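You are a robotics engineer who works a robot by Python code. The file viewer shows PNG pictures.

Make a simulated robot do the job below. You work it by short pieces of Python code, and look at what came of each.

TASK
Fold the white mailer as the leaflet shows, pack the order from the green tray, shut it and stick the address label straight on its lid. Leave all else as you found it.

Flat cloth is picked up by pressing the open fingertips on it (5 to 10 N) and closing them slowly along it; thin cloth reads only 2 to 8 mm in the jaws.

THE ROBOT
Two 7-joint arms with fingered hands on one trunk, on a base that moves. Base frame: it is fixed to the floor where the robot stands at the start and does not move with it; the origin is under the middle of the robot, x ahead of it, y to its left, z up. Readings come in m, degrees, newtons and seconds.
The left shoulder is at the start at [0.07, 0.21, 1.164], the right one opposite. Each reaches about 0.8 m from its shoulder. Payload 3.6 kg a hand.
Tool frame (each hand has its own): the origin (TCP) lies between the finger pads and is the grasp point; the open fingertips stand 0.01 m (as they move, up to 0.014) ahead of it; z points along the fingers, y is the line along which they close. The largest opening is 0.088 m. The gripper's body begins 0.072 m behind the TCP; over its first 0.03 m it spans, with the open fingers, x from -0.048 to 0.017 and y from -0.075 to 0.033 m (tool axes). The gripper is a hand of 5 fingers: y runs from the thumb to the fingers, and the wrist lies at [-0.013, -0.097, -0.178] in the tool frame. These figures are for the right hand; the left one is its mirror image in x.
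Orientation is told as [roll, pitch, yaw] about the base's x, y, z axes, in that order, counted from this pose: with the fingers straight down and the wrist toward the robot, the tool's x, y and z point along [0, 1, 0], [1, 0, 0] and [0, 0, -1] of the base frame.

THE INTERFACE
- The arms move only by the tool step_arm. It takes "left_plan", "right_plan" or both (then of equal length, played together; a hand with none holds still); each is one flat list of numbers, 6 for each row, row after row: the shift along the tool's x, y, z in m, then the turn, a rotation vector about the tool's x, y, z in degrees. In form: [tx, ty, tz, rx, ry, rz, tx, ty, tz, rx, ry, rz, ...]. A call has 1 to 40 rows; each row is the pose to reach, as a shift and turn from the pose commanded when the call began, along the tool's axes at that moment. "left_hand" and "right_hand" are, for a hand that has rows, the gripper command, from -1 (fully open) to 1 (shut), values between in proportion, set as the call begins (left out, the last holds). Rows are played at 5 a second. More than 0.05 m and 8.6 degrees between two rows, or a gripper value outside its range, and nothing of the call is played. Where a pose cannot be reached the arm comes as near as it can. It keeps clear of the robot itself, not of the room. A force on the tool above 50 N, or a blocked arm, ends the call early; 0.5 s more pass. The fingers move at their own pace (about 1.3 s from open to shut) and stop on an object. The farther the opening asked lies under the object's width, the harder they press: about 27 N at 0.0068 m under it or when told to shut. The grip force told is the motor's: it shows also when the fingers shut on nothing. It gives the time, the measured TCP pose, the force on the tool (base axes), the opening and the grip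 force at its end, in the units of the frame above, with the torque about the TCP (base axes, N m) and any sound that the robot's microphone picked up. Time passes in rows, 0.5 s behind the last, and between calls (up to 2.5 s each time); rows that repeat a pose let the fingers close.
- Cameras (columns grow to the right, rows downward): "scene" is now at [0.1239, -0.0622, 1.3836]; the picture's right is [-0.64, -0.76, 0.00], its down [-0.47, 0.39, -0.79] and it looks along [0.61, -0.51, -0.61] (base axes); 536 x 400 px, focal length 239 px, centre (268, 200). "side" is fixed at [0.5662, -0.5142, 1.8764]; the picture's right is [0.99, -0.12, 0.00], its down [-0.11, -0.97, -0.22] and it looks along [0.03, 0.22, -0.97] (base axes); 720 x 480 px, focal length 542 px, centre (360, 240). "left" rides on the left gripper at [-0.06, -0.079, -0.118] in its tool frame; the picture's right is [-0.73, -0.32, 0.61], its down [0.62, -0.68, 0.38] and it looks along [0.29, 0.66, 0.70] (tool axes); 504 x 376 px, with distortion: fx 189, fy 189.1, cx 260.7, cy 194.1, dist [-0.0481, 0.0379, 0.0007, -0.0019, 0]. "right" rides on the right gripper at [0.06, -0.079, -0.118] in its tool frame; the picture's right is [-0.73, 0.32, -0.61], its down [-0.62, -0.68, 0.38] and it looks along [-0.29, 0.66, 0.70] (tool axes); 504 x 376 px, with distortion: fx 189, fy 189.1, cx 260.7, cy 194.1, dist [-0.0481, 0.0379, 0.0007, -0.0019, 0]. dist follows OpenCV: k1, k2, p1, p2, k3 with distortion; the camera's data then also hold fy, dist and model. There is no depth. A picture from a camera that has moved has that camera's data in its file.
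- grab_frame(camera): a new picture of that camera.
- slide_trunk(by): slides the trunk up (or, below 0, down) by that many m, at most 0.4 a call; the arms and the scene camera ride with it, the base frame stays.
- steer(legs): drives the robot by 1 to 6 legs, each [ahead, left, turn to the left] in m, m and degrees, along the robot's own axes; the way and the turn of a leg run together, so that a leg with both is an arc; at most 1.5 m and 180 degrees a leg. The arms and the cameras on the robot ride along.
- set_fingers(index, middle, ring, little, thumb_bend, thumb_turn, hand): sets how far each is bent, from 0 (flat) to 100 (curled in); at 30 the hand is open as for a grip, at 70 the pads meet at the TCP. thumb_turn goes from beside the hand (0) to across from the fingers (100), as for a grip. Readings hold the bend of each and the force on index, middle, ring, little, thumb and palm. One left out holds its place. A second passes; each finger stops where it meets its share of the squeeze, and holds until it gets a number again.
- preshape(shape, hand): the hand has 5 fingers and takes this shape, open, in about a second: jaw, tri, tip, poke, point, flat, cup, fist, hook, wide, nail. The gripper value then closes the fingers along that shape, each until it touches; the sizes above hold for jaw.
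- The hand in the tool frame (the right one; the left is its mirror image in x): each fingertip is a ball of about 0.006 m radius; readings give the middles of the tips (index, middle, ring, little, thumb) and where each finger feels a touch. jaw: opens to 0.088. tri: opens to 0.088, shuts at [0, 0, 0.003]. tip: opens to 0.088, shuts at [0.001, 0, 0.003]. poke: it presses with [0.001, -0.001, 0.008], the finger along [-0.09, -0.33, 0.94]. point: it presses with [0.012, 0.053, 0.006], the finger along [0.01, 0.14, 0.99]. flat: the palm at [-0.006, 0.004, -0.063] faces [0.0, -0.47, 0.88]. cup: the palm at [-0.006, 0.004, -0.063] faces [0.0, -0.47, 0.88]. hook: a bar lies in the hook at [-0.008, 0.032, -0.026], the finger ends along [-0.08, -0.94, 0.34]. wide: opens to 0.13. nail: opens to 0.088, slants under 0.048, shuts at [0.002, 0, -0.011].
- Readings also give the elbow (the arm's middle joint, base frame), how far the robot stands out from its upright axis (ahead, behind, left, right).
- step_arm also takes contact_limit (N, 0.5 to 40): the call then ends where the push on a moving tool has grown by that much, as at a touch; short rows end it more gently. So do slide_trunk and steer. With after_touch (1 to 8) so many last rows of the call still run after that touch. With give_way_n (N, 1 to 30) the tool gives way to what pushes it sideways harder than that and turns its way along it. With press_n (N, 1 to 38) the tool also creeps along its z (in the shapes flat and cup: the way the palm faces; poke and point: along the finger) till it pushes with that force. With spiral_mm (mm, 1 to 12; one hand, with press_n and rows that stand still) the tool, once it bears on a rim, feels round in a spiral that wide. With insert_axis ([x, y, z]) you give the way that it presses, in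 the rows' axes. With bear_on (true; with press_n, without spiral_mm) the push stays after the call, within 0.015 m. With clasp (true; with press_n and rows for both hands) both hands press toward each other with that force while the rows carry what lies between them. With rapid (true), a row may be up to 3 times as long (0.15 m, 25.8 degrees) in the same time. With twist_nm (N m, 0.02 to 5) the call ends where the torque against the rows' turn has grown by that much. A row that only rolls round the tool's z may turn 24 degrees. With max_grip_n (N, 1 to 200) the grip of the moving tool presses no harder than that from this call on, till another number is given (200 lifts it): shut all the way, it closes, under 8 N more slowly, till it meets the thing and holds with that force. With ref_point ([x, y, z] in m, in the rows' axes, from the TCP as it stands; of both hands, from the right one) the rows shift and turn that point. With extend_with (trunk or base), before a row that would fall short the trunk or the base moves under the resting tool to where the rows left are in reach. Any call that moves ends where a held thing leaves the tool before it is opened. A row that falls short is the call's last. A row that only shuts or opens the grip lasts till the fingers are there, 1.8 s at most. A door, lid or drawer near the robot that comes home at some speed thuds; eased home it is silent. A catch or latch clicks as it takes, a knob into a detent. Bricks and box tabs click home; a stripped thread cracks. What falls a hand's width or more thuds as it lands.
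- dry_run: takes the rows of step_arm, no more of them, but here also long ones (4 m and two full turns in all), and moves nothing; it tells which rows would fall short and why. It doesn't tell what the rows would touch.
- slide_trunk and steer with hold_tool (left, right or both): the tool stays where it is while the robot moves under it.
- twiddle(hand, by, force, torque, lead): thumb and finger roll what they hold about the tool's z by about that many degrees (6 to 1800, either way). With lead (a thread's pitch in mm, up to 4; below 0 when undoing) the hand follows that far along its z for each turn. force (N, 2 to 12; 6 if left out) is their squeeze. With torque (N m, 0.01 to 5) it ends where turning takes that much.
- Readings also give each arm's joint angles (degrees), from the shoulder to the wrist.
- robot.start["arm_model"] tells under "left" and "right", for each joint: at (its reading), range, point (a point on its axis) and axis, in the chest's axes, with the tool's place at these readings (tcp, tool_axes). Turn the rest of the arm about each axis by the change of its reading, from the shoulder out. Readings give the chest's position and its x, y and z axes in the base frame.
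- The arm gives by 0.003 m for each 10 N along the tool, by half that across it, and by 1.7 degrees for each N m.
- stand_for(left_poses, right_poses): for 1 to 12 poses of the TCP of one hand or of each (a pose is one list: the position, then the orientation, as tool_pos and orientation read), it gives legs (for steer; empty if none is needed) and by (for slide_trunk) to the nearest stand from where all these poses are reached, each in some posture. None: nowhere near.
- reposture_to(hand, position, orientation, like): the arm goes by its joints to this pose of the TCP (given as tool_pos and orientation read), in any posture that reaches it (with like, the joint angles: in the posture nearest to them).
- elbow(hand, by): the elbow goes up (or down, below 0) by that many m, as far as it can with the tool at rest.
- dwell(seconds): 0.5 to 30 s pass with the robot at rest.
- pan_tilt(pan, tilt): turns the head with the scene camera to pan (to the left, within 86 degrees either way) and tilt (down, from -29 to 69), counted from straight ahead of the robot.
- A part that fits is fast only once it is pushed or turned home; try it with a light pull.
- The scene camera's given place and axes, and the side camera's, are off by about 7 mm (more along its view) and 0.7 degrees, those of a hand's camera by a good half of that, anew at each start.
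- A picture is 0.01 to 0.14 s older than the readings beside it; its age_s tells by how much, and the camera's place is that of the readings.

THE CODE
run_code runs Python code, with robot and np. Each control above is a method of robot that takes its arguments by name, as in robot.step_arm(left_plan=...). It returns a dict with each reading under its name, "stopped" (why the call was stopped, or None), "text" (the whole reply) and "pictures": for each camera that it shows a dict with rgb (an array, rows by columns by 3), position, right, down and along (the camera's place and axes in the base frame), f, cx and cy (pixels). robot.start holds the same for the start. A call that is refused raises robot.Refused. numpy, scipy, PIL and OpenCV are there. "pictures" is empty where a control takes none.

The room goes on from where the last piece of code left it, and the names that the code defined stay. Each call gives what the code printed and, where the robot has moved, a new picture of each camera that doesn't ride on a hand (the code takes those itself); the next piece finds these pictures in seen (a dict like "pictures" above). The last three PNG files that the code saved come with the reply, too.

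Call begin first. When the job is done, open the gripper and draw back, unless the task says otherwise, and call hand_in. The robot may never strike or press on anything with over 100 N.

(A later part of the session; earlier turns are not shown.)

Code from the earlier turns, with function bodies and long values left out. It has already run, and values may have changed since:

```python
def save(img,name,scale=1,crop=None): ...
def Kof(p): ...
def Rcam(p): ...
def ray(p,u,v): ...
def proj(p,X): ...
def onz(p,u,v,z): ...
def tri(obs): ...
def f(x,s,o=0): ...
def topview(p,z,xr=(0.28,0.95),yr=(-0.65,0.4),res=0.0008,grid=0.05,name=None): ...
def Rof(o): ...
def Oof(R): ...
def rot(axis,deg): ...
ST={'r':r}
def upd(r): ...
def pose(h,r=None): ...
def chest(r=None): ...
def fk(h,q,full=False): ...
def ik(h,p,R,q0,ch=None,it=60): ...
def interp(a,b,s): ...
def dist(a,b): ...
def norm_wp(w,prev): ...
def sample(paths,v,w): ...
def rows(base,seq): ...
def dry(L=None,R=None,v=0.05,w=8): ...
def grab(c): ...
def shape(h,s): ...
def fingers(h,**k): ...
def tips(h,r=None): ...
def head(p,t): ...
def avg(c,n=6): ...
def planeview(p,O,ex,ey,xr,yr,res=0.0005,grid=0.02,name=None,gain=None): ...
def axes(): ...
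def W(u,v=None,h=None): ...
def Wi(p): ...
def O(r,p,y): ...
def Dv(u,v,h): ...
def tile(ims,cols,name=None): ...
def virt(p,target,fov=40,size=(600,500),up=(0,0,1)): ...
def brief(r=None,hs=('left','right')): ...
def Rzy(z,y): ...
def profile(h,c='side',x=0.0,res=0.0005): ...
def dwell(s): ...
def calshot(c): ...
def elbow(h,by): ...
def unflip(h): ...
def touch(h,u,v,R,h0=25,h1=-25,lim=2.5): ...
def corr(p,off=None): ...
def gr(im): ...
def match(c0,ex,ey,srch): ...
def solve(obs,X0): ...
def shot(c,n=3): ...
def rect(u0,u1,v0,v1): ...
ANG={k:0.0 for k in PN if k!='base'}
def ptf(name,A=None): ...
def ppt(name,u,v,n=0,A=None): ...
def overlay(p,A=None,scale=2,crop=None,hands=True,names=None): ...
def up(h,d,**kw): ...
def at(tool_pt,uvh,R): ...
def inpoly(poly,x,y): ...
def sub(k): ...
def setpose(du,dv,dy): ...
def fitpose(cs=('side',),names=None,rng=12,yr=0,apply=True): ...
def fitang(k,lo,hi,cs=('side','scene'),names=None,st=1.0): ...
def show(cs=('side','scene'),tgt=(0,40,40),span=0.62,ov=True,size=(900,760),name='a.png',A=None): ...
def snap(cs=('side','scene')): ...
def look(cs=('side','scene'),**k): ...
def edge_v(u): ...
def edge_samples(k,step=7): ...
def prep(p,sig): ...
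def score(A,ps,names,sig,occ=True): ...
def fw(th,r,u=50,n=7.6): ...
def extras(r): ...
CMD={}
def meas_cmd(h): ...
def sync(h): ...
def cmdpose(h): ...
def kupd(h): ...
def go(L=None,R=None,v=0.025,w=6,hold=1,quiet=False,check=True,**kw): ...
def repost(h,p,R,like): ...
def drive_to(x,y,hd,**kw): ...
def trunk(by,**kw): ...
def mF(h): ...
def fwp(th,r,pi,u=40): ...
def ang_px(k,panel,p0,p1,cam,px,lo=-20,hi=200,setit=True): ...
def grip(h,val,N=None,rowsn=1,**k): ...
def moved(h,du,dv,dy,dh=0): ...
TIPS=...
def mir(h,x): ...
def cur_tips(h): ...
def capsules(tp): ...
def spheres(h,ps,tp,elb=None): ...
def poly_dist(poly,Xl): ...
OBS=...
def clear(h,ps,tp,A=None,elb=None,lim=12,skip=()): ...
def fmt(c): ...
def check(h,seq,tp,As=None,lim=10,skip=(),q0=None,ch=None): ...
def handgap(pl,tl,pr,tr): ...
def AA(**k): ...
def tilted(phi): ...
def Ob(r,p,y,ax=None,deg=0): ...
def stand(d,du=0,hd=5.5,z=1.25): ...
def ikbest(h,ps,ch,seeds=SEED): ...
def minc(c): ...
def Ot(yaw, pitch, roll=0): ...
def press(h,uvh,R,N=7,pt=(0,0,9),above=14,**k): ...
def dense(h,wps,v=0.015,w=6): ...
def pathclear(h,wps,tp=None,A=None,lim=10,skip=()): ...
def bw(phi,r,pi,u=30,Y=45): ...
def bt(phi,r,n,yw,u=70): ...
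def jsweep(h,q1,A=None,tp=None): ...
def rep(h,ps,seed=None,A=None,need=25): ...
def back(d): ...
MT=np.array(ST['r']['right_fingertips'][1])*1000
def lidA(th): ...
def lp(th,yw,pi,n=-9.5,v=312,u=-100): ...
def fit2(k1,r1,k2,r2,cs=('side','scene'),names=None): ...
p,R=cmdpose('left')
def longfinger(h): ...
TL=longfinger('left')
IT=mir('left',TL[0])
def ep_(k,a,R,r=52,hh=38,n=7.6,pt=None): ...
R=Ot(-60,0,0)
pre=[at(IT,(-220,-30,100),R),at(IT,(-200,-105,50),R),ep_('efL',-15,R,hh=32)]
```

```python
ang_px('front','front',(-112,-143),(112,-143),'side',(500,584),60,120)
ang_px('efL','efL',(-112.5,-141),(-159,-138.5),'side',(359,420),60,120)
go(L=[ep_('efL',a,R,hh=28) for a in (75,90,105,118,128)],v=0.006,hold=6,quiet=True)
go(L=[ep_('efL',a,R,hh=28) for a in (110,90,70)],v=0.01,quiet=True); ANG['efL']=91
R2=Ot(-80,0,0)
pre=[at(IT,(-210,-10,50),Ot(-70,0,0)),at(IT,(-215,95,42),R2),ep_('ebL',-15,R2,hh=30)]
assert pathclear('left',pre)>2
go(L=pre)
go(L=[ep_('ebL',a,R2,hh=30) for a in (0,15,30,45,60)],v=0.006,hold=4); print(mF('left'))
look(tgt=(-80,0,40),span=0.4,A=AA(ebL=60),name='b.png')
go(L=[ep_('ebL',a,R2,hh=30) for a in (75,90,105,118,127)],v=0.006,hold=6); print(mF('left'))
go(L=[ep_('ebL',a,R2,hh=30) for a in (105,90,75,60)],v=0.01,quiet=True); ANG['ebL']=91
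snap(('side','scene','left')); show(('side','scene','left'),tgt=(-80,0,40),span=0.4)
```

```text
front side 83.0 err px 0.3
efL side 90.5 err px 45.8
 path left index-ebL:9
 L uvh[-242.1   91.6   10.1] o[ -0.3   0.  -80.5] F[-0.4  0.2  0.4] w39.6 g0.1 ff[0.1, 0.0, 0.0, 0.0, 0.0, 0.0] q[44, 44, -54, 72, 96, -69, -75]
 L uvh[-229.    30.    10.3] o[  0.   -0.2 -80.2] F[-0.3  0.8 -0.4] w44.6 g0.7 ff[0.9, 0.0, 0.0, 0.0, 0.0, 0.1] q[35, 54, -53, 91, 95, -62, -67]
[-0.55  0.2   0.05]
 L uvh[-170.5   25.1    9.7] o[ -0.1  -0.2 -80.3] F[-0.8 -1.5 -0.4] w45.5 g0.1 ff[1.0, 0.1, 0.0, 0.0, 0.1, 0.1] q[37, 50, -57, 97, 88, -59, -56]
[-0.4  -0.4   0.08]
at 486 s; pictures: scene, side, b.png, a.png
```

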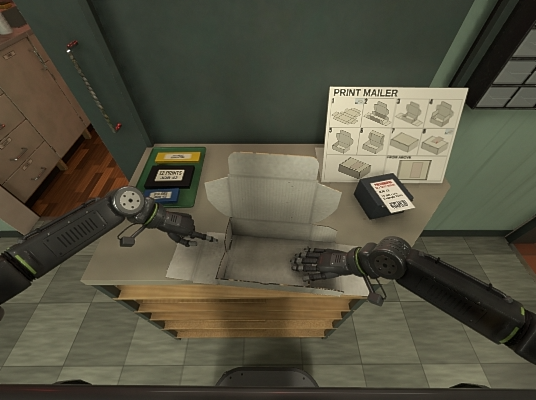

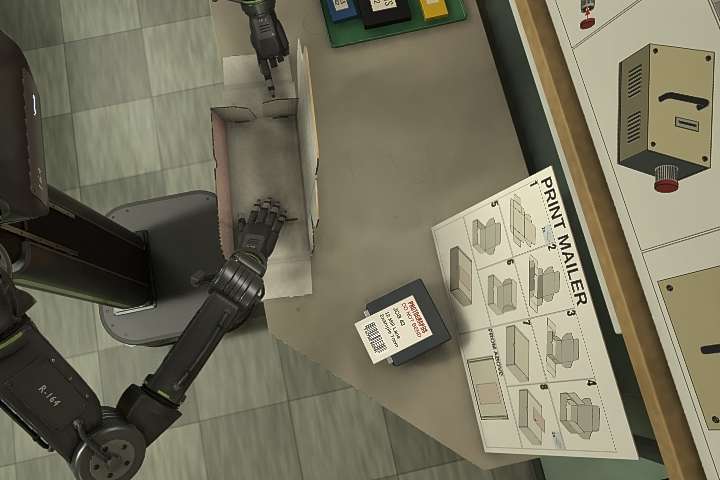

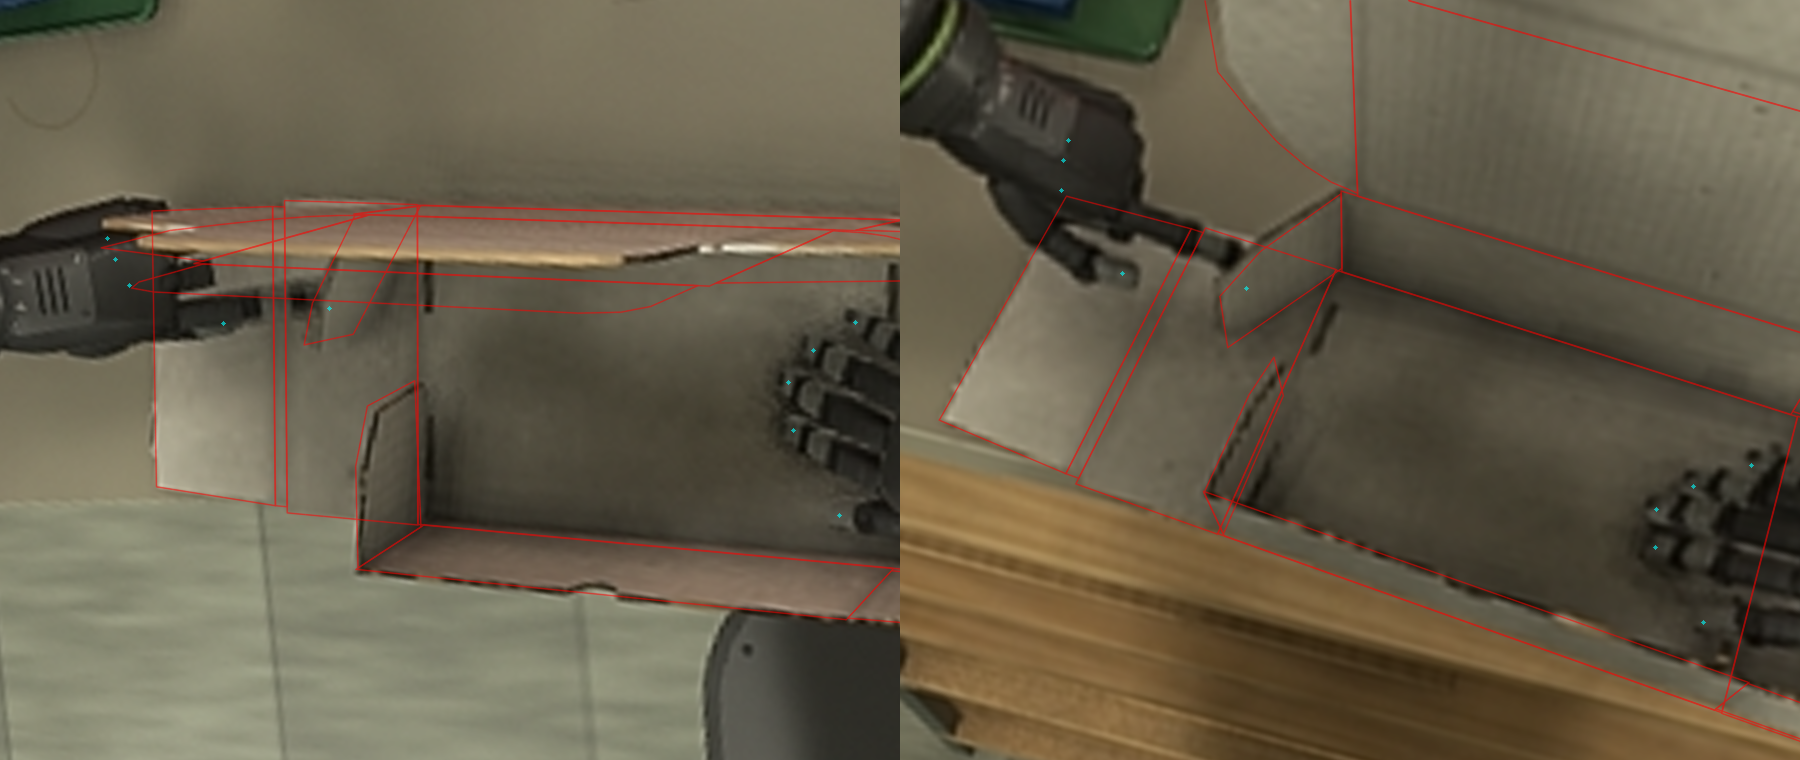

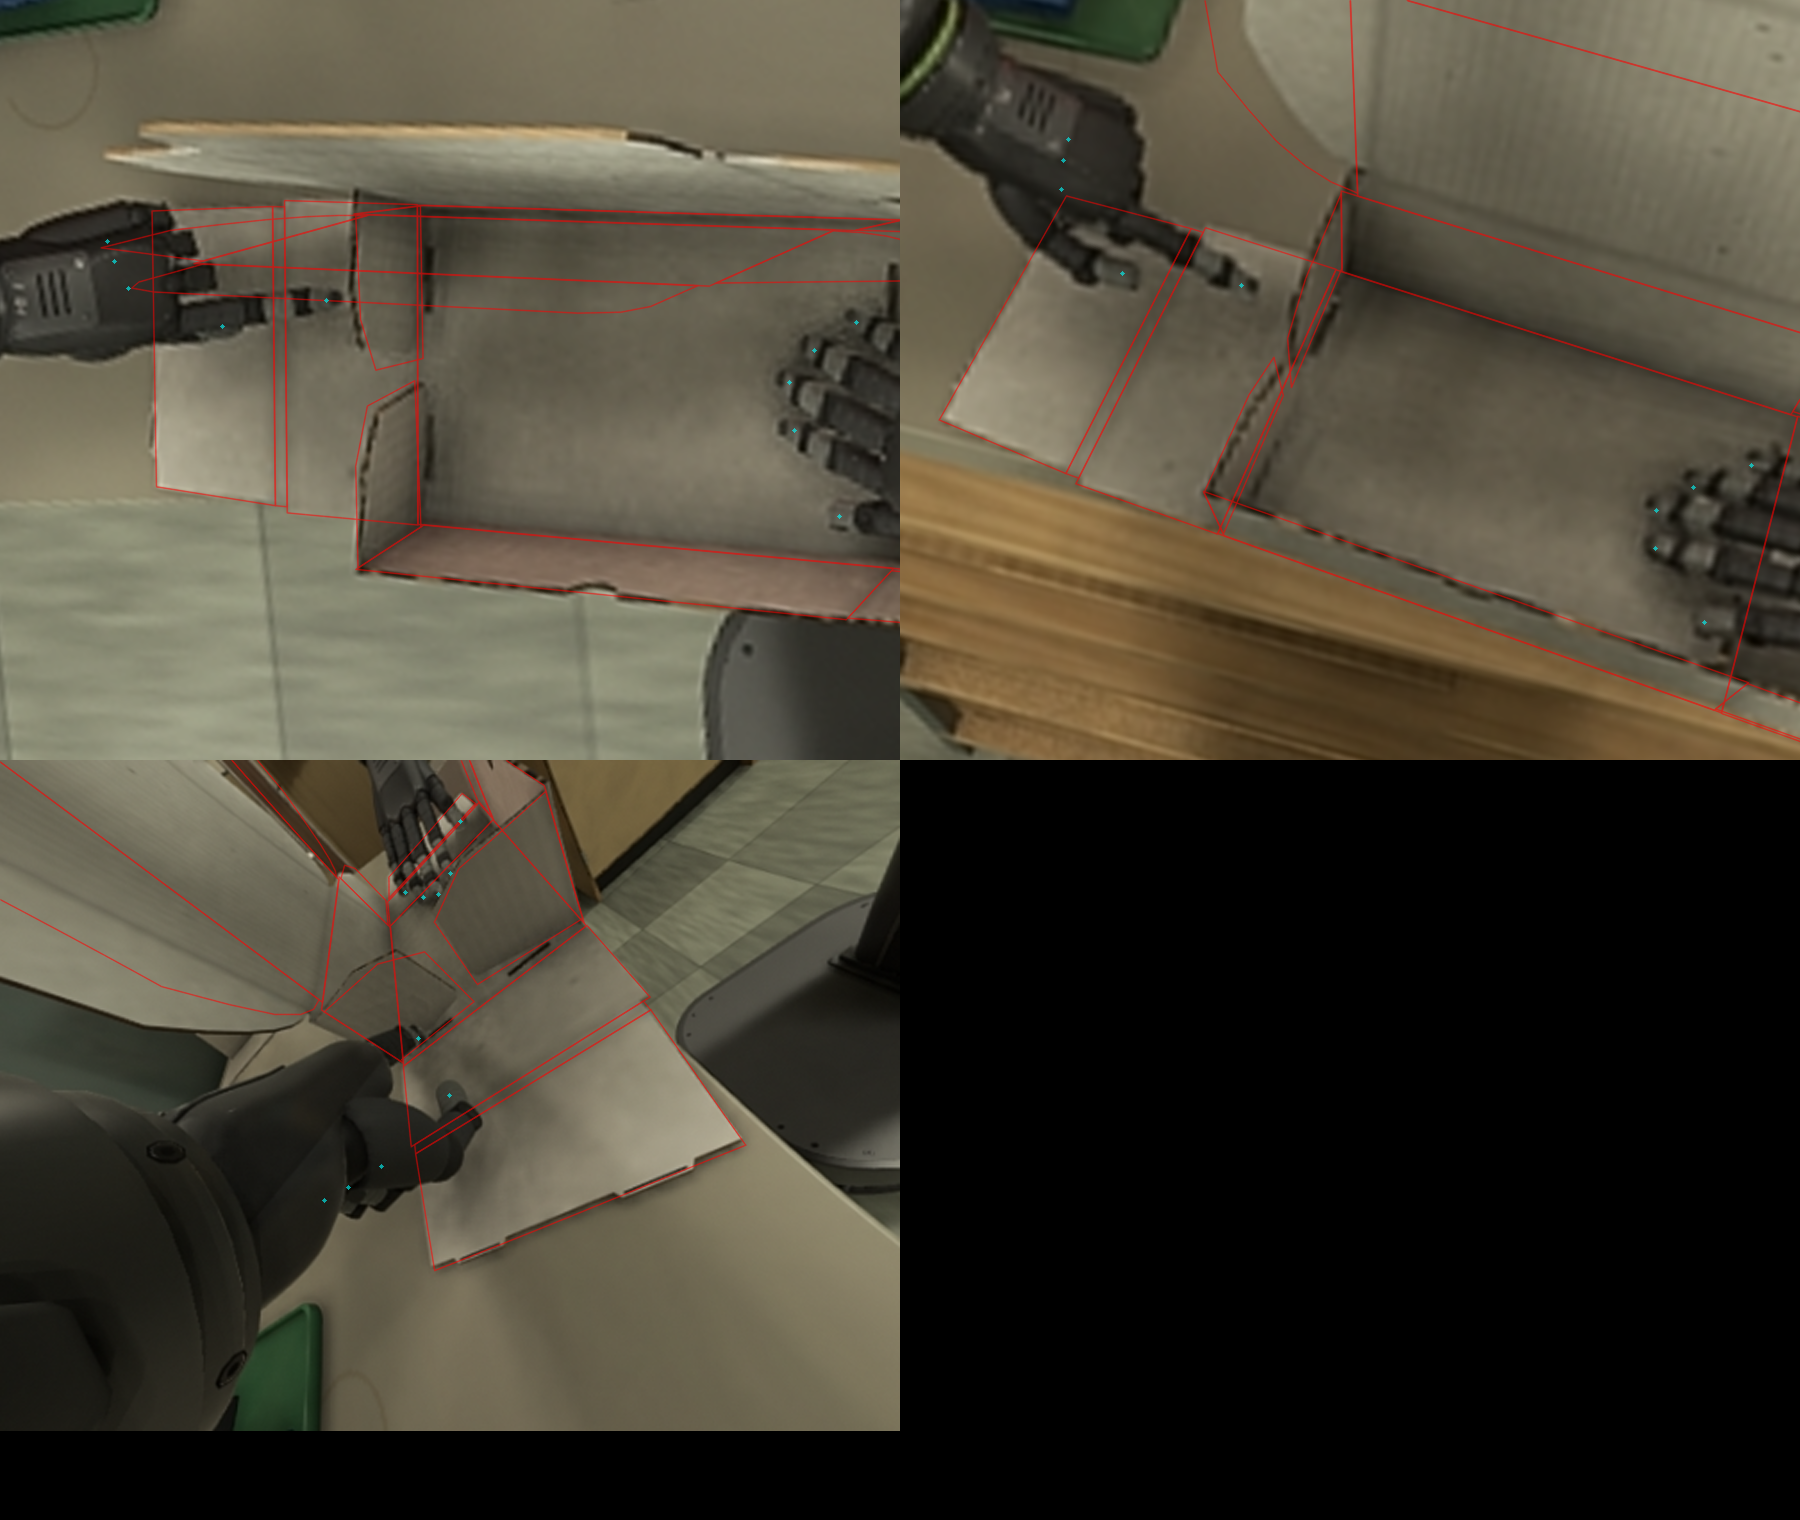

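```python
ANG['efL']=93; ANG['ebL']=89
ANG['back'],ANG['lid']=fit2('back',(74,90),'lid',(-2,6))
go(L=[at(IT,(-170,10,110),Ot(-75,0,0))],quiet=True)
shape('left','poke'); dwell(1)
RL=Ot(-60,0,0)
pre=[at((0,0,9),(-150,0,130),RL),at((0,0,9),(-30,0,120),RL),at((0,0,9),(-30,0,20),RL)]
assert pathclear('left',pre,skip=('base','table'))>5
print(handgap(pre[-1],cur_tips('left'),pose('right'),cur_tips('right')))
go(L=pre,quiet=True)
press('left',(-30,0,3),RL,N=12)
up('right',8,v=0.003,quiet=True)
pre=[at(MT,(110,5,60),Ot(76,0,0)),at(MT,(210,0,110),Ot(70,-5,0))]
pathclear('right',pre); go(R=pre)
TR=longfinger('right'); ITR=TR[0]
snap(); fitpose(rng=4,names=['base','sideL','sideR','inL','inR','front']); show(tgt=(0,0,40),span=0.6)
```

```text
back lid [[161.6, 80.0, 1.0], [160.0, 79.0, 2.0], [158.3, 82.0, -2.0]]
 path left 
(74, 'index', 'middle')
  STOPPED (9 rows): stopped in row 7 (left hand): the force on the tool changed by as much as was asked; the commanded pose now li
  OFF left [0.0051 0.2236]
 L uvh[-28.6   0.8  11.6] o[  0.   -0.2 -60.1] F[ 0.9  0.9 12.3] w0.0 g0.1 ff[11.5, 0.1, 0.1, 0.0, 0.0, 0.1] q[35, 37, -65, 111, 48, -55, -2]
  press [ 0.67  0.08 11.57]
  OFF right [0.0059 2.0913]
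 path right middle-base:9
 R uvh[287.4 -37.5  91.6] o[-0.2 -6.7 70.1] F[-0.4 -0.3  0.5] w0.0 g0.0 ff[0.0, 0.0, 0.0, 0.0, 0.1, 0.0] q[3, 94, -37, 124, 119, -27, -64]
[[9.0, 78.0, -17.0], [-8.0, -6.0, -48.0], [-21.0, -9.0, -53.0], [-30.0, -8.0, -56.0], [15.0, 26.0, -23.0]] [4.0, 100.0, 100.0, 100.0, 97.0, 88.0]
pose shift [-0.1  0.2 -0. ] score 102.8
at 508 s; pictures: scene, side, a.png
```

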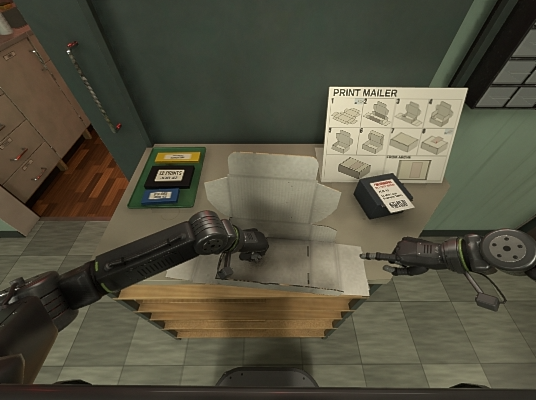

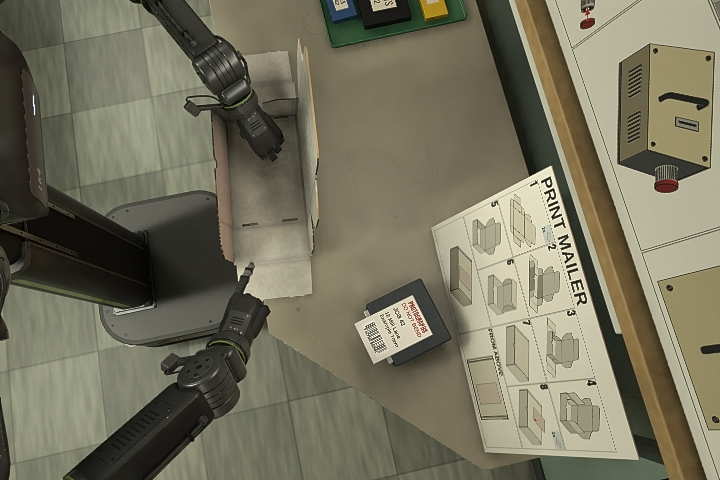

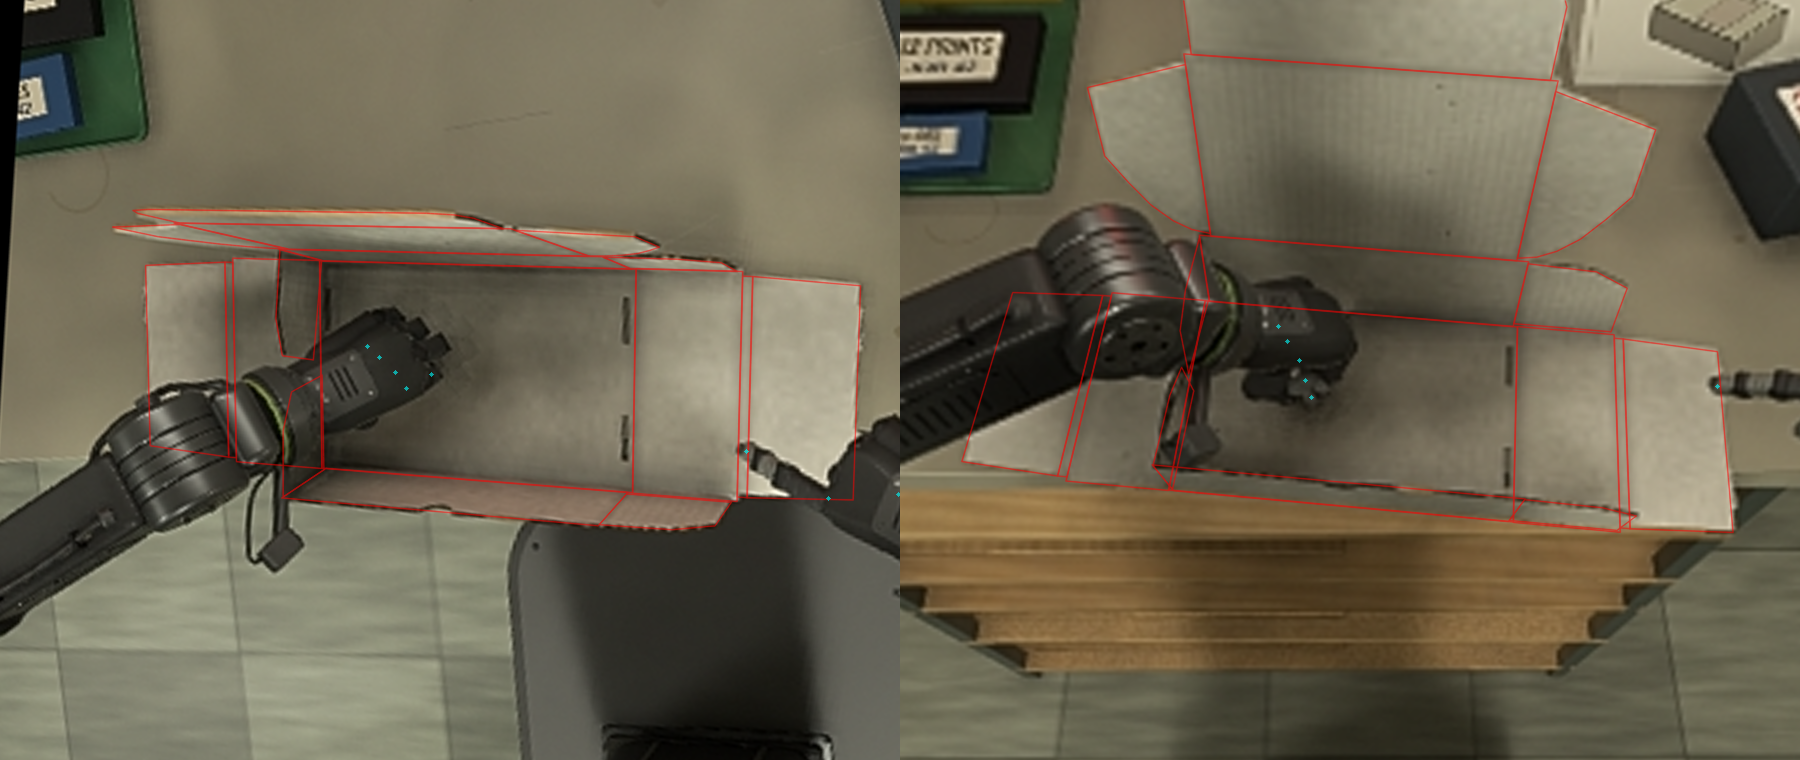

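```python
def kupd(h):
    F=np.linalg.norm(ST['r'][h+'_ft_force']); d=dist(CMD[h][:2],meas_cmd(h))
    if F<2 and (d[0]>0.004 or d[1]>1.0): sync(h)
    elif F<3:
        var=CMD[h][2]+0.02; K=var/(var+1); p,R=interp(CMD[h][:2],meas_cmd(h),K); CMD[h]=[p,R,var*(1-K)]
sync('right'); elbow('right',-0.08); sync('right')
R=Ot(60,0,0)
def er(k,a,R,hh=30): return ep_(k,a,R,hh=hh,pt=ITR)
pre=[at(ITR,(215,-40,100),R),at(ITR,(205,-108,50),R),er('efR',-15,R)]
assert pathclear('right',pre)>3
go(R=pre)
go(R=[er('efR',a,R) for a in (0,15,30,45,60,75,90,105,116,126)],v=0.007,hold=6); print(mF('right'))
go(R=[er('efR',a,R) for a in (105,90,70)],v=0.01,quiet=True); ANG['efR']=91
R2=Ot(78,0,0)
pre=[at(ITR,(210,-10,50),Ot(70,0,0)),at(ITR,(212,98,42),R2),er('ebR',-15,R2)]
pathclear('right',pre,lim=30)
check('right',[er('ebR',a,R2) for a in (-15,0,60,127)],TR,[AA(ebR=max(a,0)) for a in (-15,0,60,127)],lim=25)
look(tgt=(80,0,40),span=0.45)
```

```text
! right hand out of reach, approached as far as the arm can: row 1
None [0.1352, -0.666, 1.2376]
 R uvh[289.1 -36.4  89.3] o[-0.1 -6.7 70.2] F[-0.1  0.   0.4] w40.5 g0.1 ff[0.0, 0.0, 0.0, 0.0, 0.0, 0.1] q[77, 93, -108, 124, 113, -32, -59]
 path right 
 R uvh[ 229.7 -131.1   13.1] o[ 0.   0.4 60. ] F[ 0.2  0.2 -0.9] w40.5 g0.0 ff[0.1, 0.0, 0.1, 0.1, 0.0, 0.0] q[70, 86, -126, 139, 20, -24, 30]
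 R uvh[161.  -65.1  19.4] o[-0.  -0.1 59.8] F[0.8 0.5 0.3] w39.6 g0.3 ff[0.8, 0.0, 0.0, 0.0, 0.0, 0.0] q[69, 68, -114, 133, 28, -33, 37]
[0.98 0.34 0.14]
 path right index-ebR:3 palm-disp:6 little-disp:9 wrist-disp:15 ring-disp:17 thumb-ebR:19 thumb-disp:23 middle-table:25 index-table:25 thumb-inR:25 thumb-table:26 palm-ebR:27 index-efR:28 middle-disp:29 ring-table:29 thumb-rimR:30
  0 r ik 0mm m39 q[63, 60, -91, 90, 112, -42, -62] | index-ebR:2 thumb-ebR:19 index-table:21 wrist-disp:21 middle-table:25
  1 r ik 0mm m37 q[56, 62, -82, 93, 106, -44, -60] | index-ebR:-8 index-sideR:23 index-table:23 thumb-ebR:24
  2 r ik 0mm m37 q[51, 67, -80, 107, 96, -41, -48] | index-ebR:-0
  3 r ik 0mm m34 q[51, 60, -79, 110, 84, -41, -33] | index-ebR:-0 palm-dustR:17 little-dustR:20
at 521 s; pictures: scene, side, a.png
```

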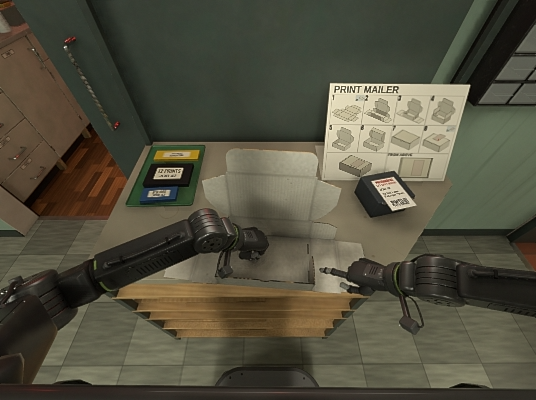

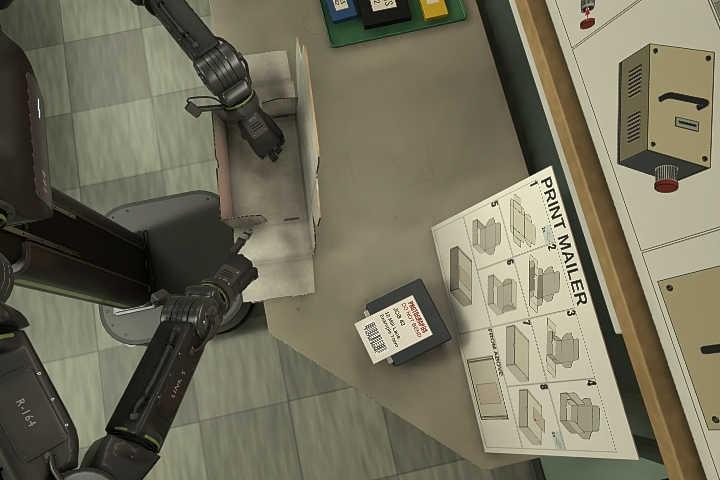

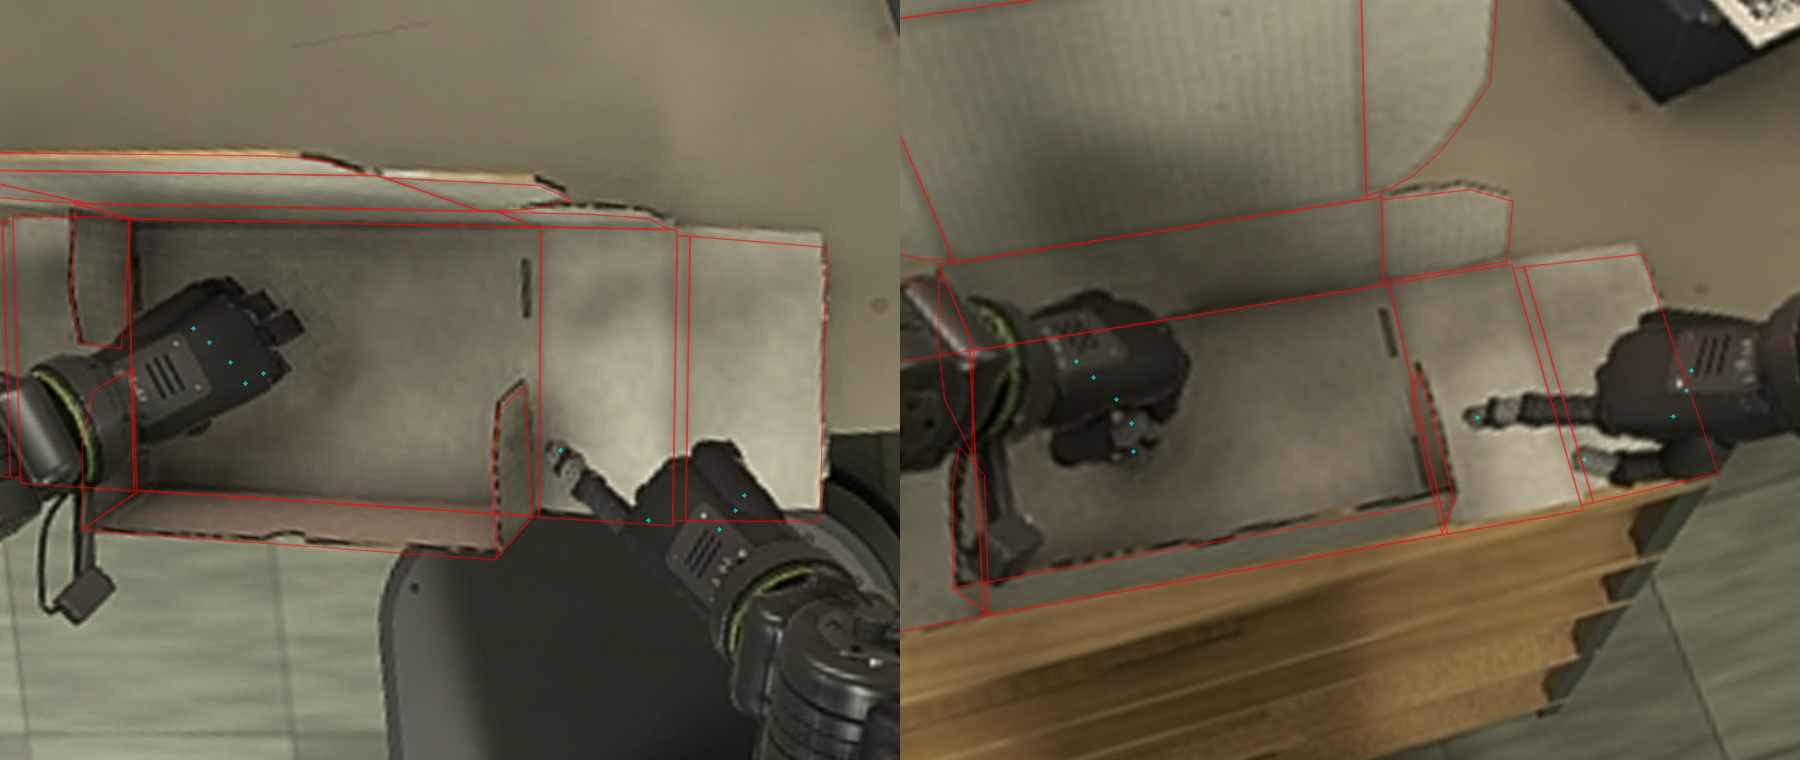

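```python
fitpose(rng=4,yr=3,names=['base','sideL','sideR','inL','inR','front'])
head(-35,50); dwell(0.5); Dsc=shot('scene',5); Dsd=shot('side',5); head(0,50)
T=np.array([0.62,-0.45,0.92])
V1=virt(Dsd,T,16,(900,760),up=(1,0,0)); V2=virt(Dsc,T,22,(900,760))
tile([V1['rgb'],V2['rgb']],2,'a.png');
```

```text
pose shift [-1.1  1.6  0.9] score 96.7
at 525 s; pictures: scene, side, a.png
```

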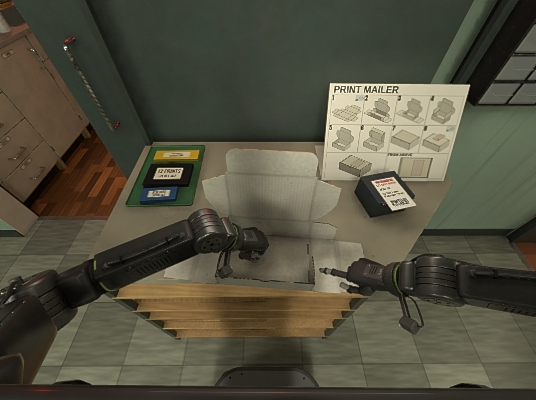

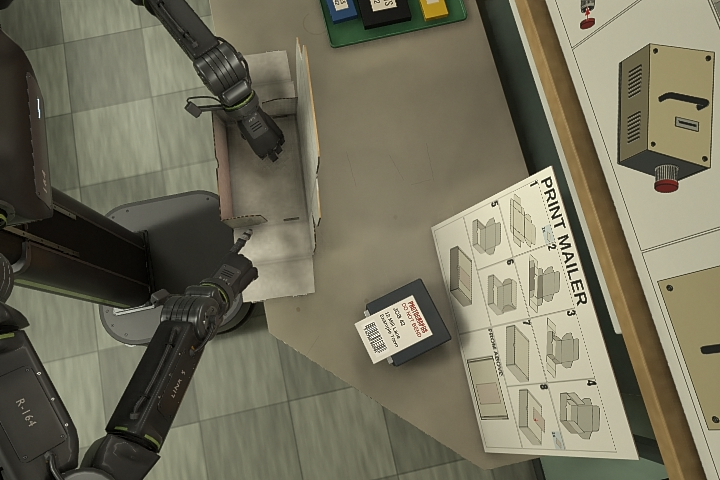

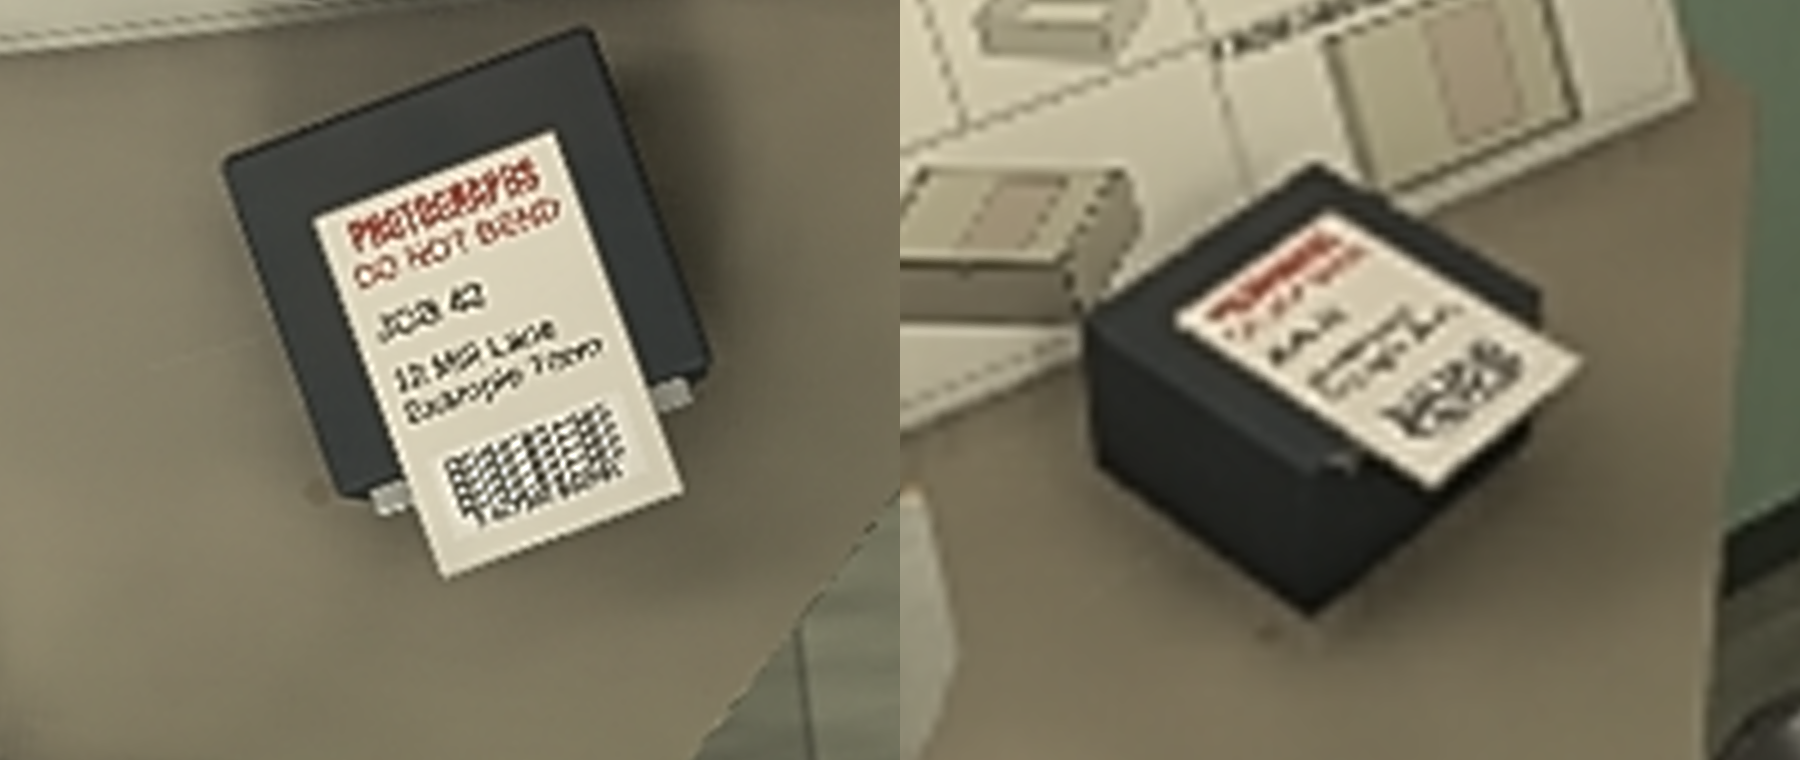

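```python
LC=[]
for a_,b_ in [((313,216),(272,320)),((553,130),(433,209)),((685,492),(686,356)),((445,578),(533,490))]:
    X,e=tri([(V1,*a_),(V2,*b_)]); LC.append(X); print(X,e)
LC=np.array(LC); print([np.linalg.norm(LC[i]-LC[(i+1)%4]) for i in range(4)])
DC=[tri([(V1,*a_),(V2,*b_)])[0] for a_,b_ in [((221,160),(183,322)),((590,26),(415,160)),((715,365),(641,295)),((340,498),(410,470))]]; print(np.array(DC))
OBS['disp']=([tuple(x[:2]) for x in DC],0.945); OBS['label']=([tuple(x[:2]) for x in LC],0.945)
R2=Ot(76,5,0)
pre=[at(ITR,(200,-10,50),Ot(70,0,0)),at(ITR,(202,102,44),R2),er('ebR',-20,R2)]
pathclear('right',pre,lim=30)
```

```text
[ 0.6696 -0.4086  0.9244] [0.0005, 0.0005]
[ 0.6941 -0.4816  0.9276] [0.0003, 0.0003]
[ 0.5861 -0.5202  0.9286] [0.0001, 0.0001]
[ 0.5607 -0.4486  0.9227] [0.0001, 0.0001]
[np.float64(0.07711690186215721), np.float64(0.11469500885263846), np.float64(0.07619922813228001), np.float64(0.11601840368455382)]
[[ 0.6865 -0.3814  0.9216]
 [ 0.7265 -0.4919  0.9233]
 [ 0.6249 -0.5282  0.9217]
 [ 0.5845 -0.4173  0.9249]]
 path right index-ebR:6 thumb-ebR:16 index-table:24 palm-ebR:25 index-efR:26 middle-table:29 thumb-table:30 thumb-inR:30
at 525 s; pictures: none, as the robot has not moved
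```

```python
go(R=pre)
go(R=[er('ebR',a,R2) for a in (-10,0,15,30,45,60,75,90,105,118,129)],v=0.007,hold=6); print(mF('right'))
go(R=[er('ebR',a,R2) for a in (105,90,70)],v=0.01,quiet=True); ANG['ebR']=91
go(R=at(ITR,(190,10,70),Ot(70,0,0)),quiet=True)
snap(('side','scene','right')); fitpose(rng=4,yr=3,names=['base','sideL','sideR','inL','inR','front']); ANG['back'],ANG['lid']=fit2('back',(76,92),'lid',(0,3)); show(('side','scene','right'),tgt=(60,0,40),span=0.45)
```

```text
R uvh[235.9  94.5  14.4] o[ 0.2  5.2 76.1] F[-0.1 -0.1 -0.4] w40.7 g0.1 ff[0.1, 0.0, 0.0, 0.0, 0.0, 0.0] q[82, 56, -116, 92, 115, -35, -56]
 R uvh[164.5  24.1  28.5] o[ 0.2  5.2 76.2] F[ 0.7 -0.7 -0.2] w40.9 g0.7 ff[0.9, 0.0, 0.0, 0.0, 0.1, 0.0] q[86, 55, -120, 112, 86, -29, -19]
[ 0.9  -0.83  0.19]
pose shift [-1.   4.8 -2.6] score 74.3
back lid [[118.9, 83.0, 0.0], [114.0, 82.0, 1.0], [112.4, 81.0, 3.0]]
at 537 s; pictures: scene, side, a.png
```

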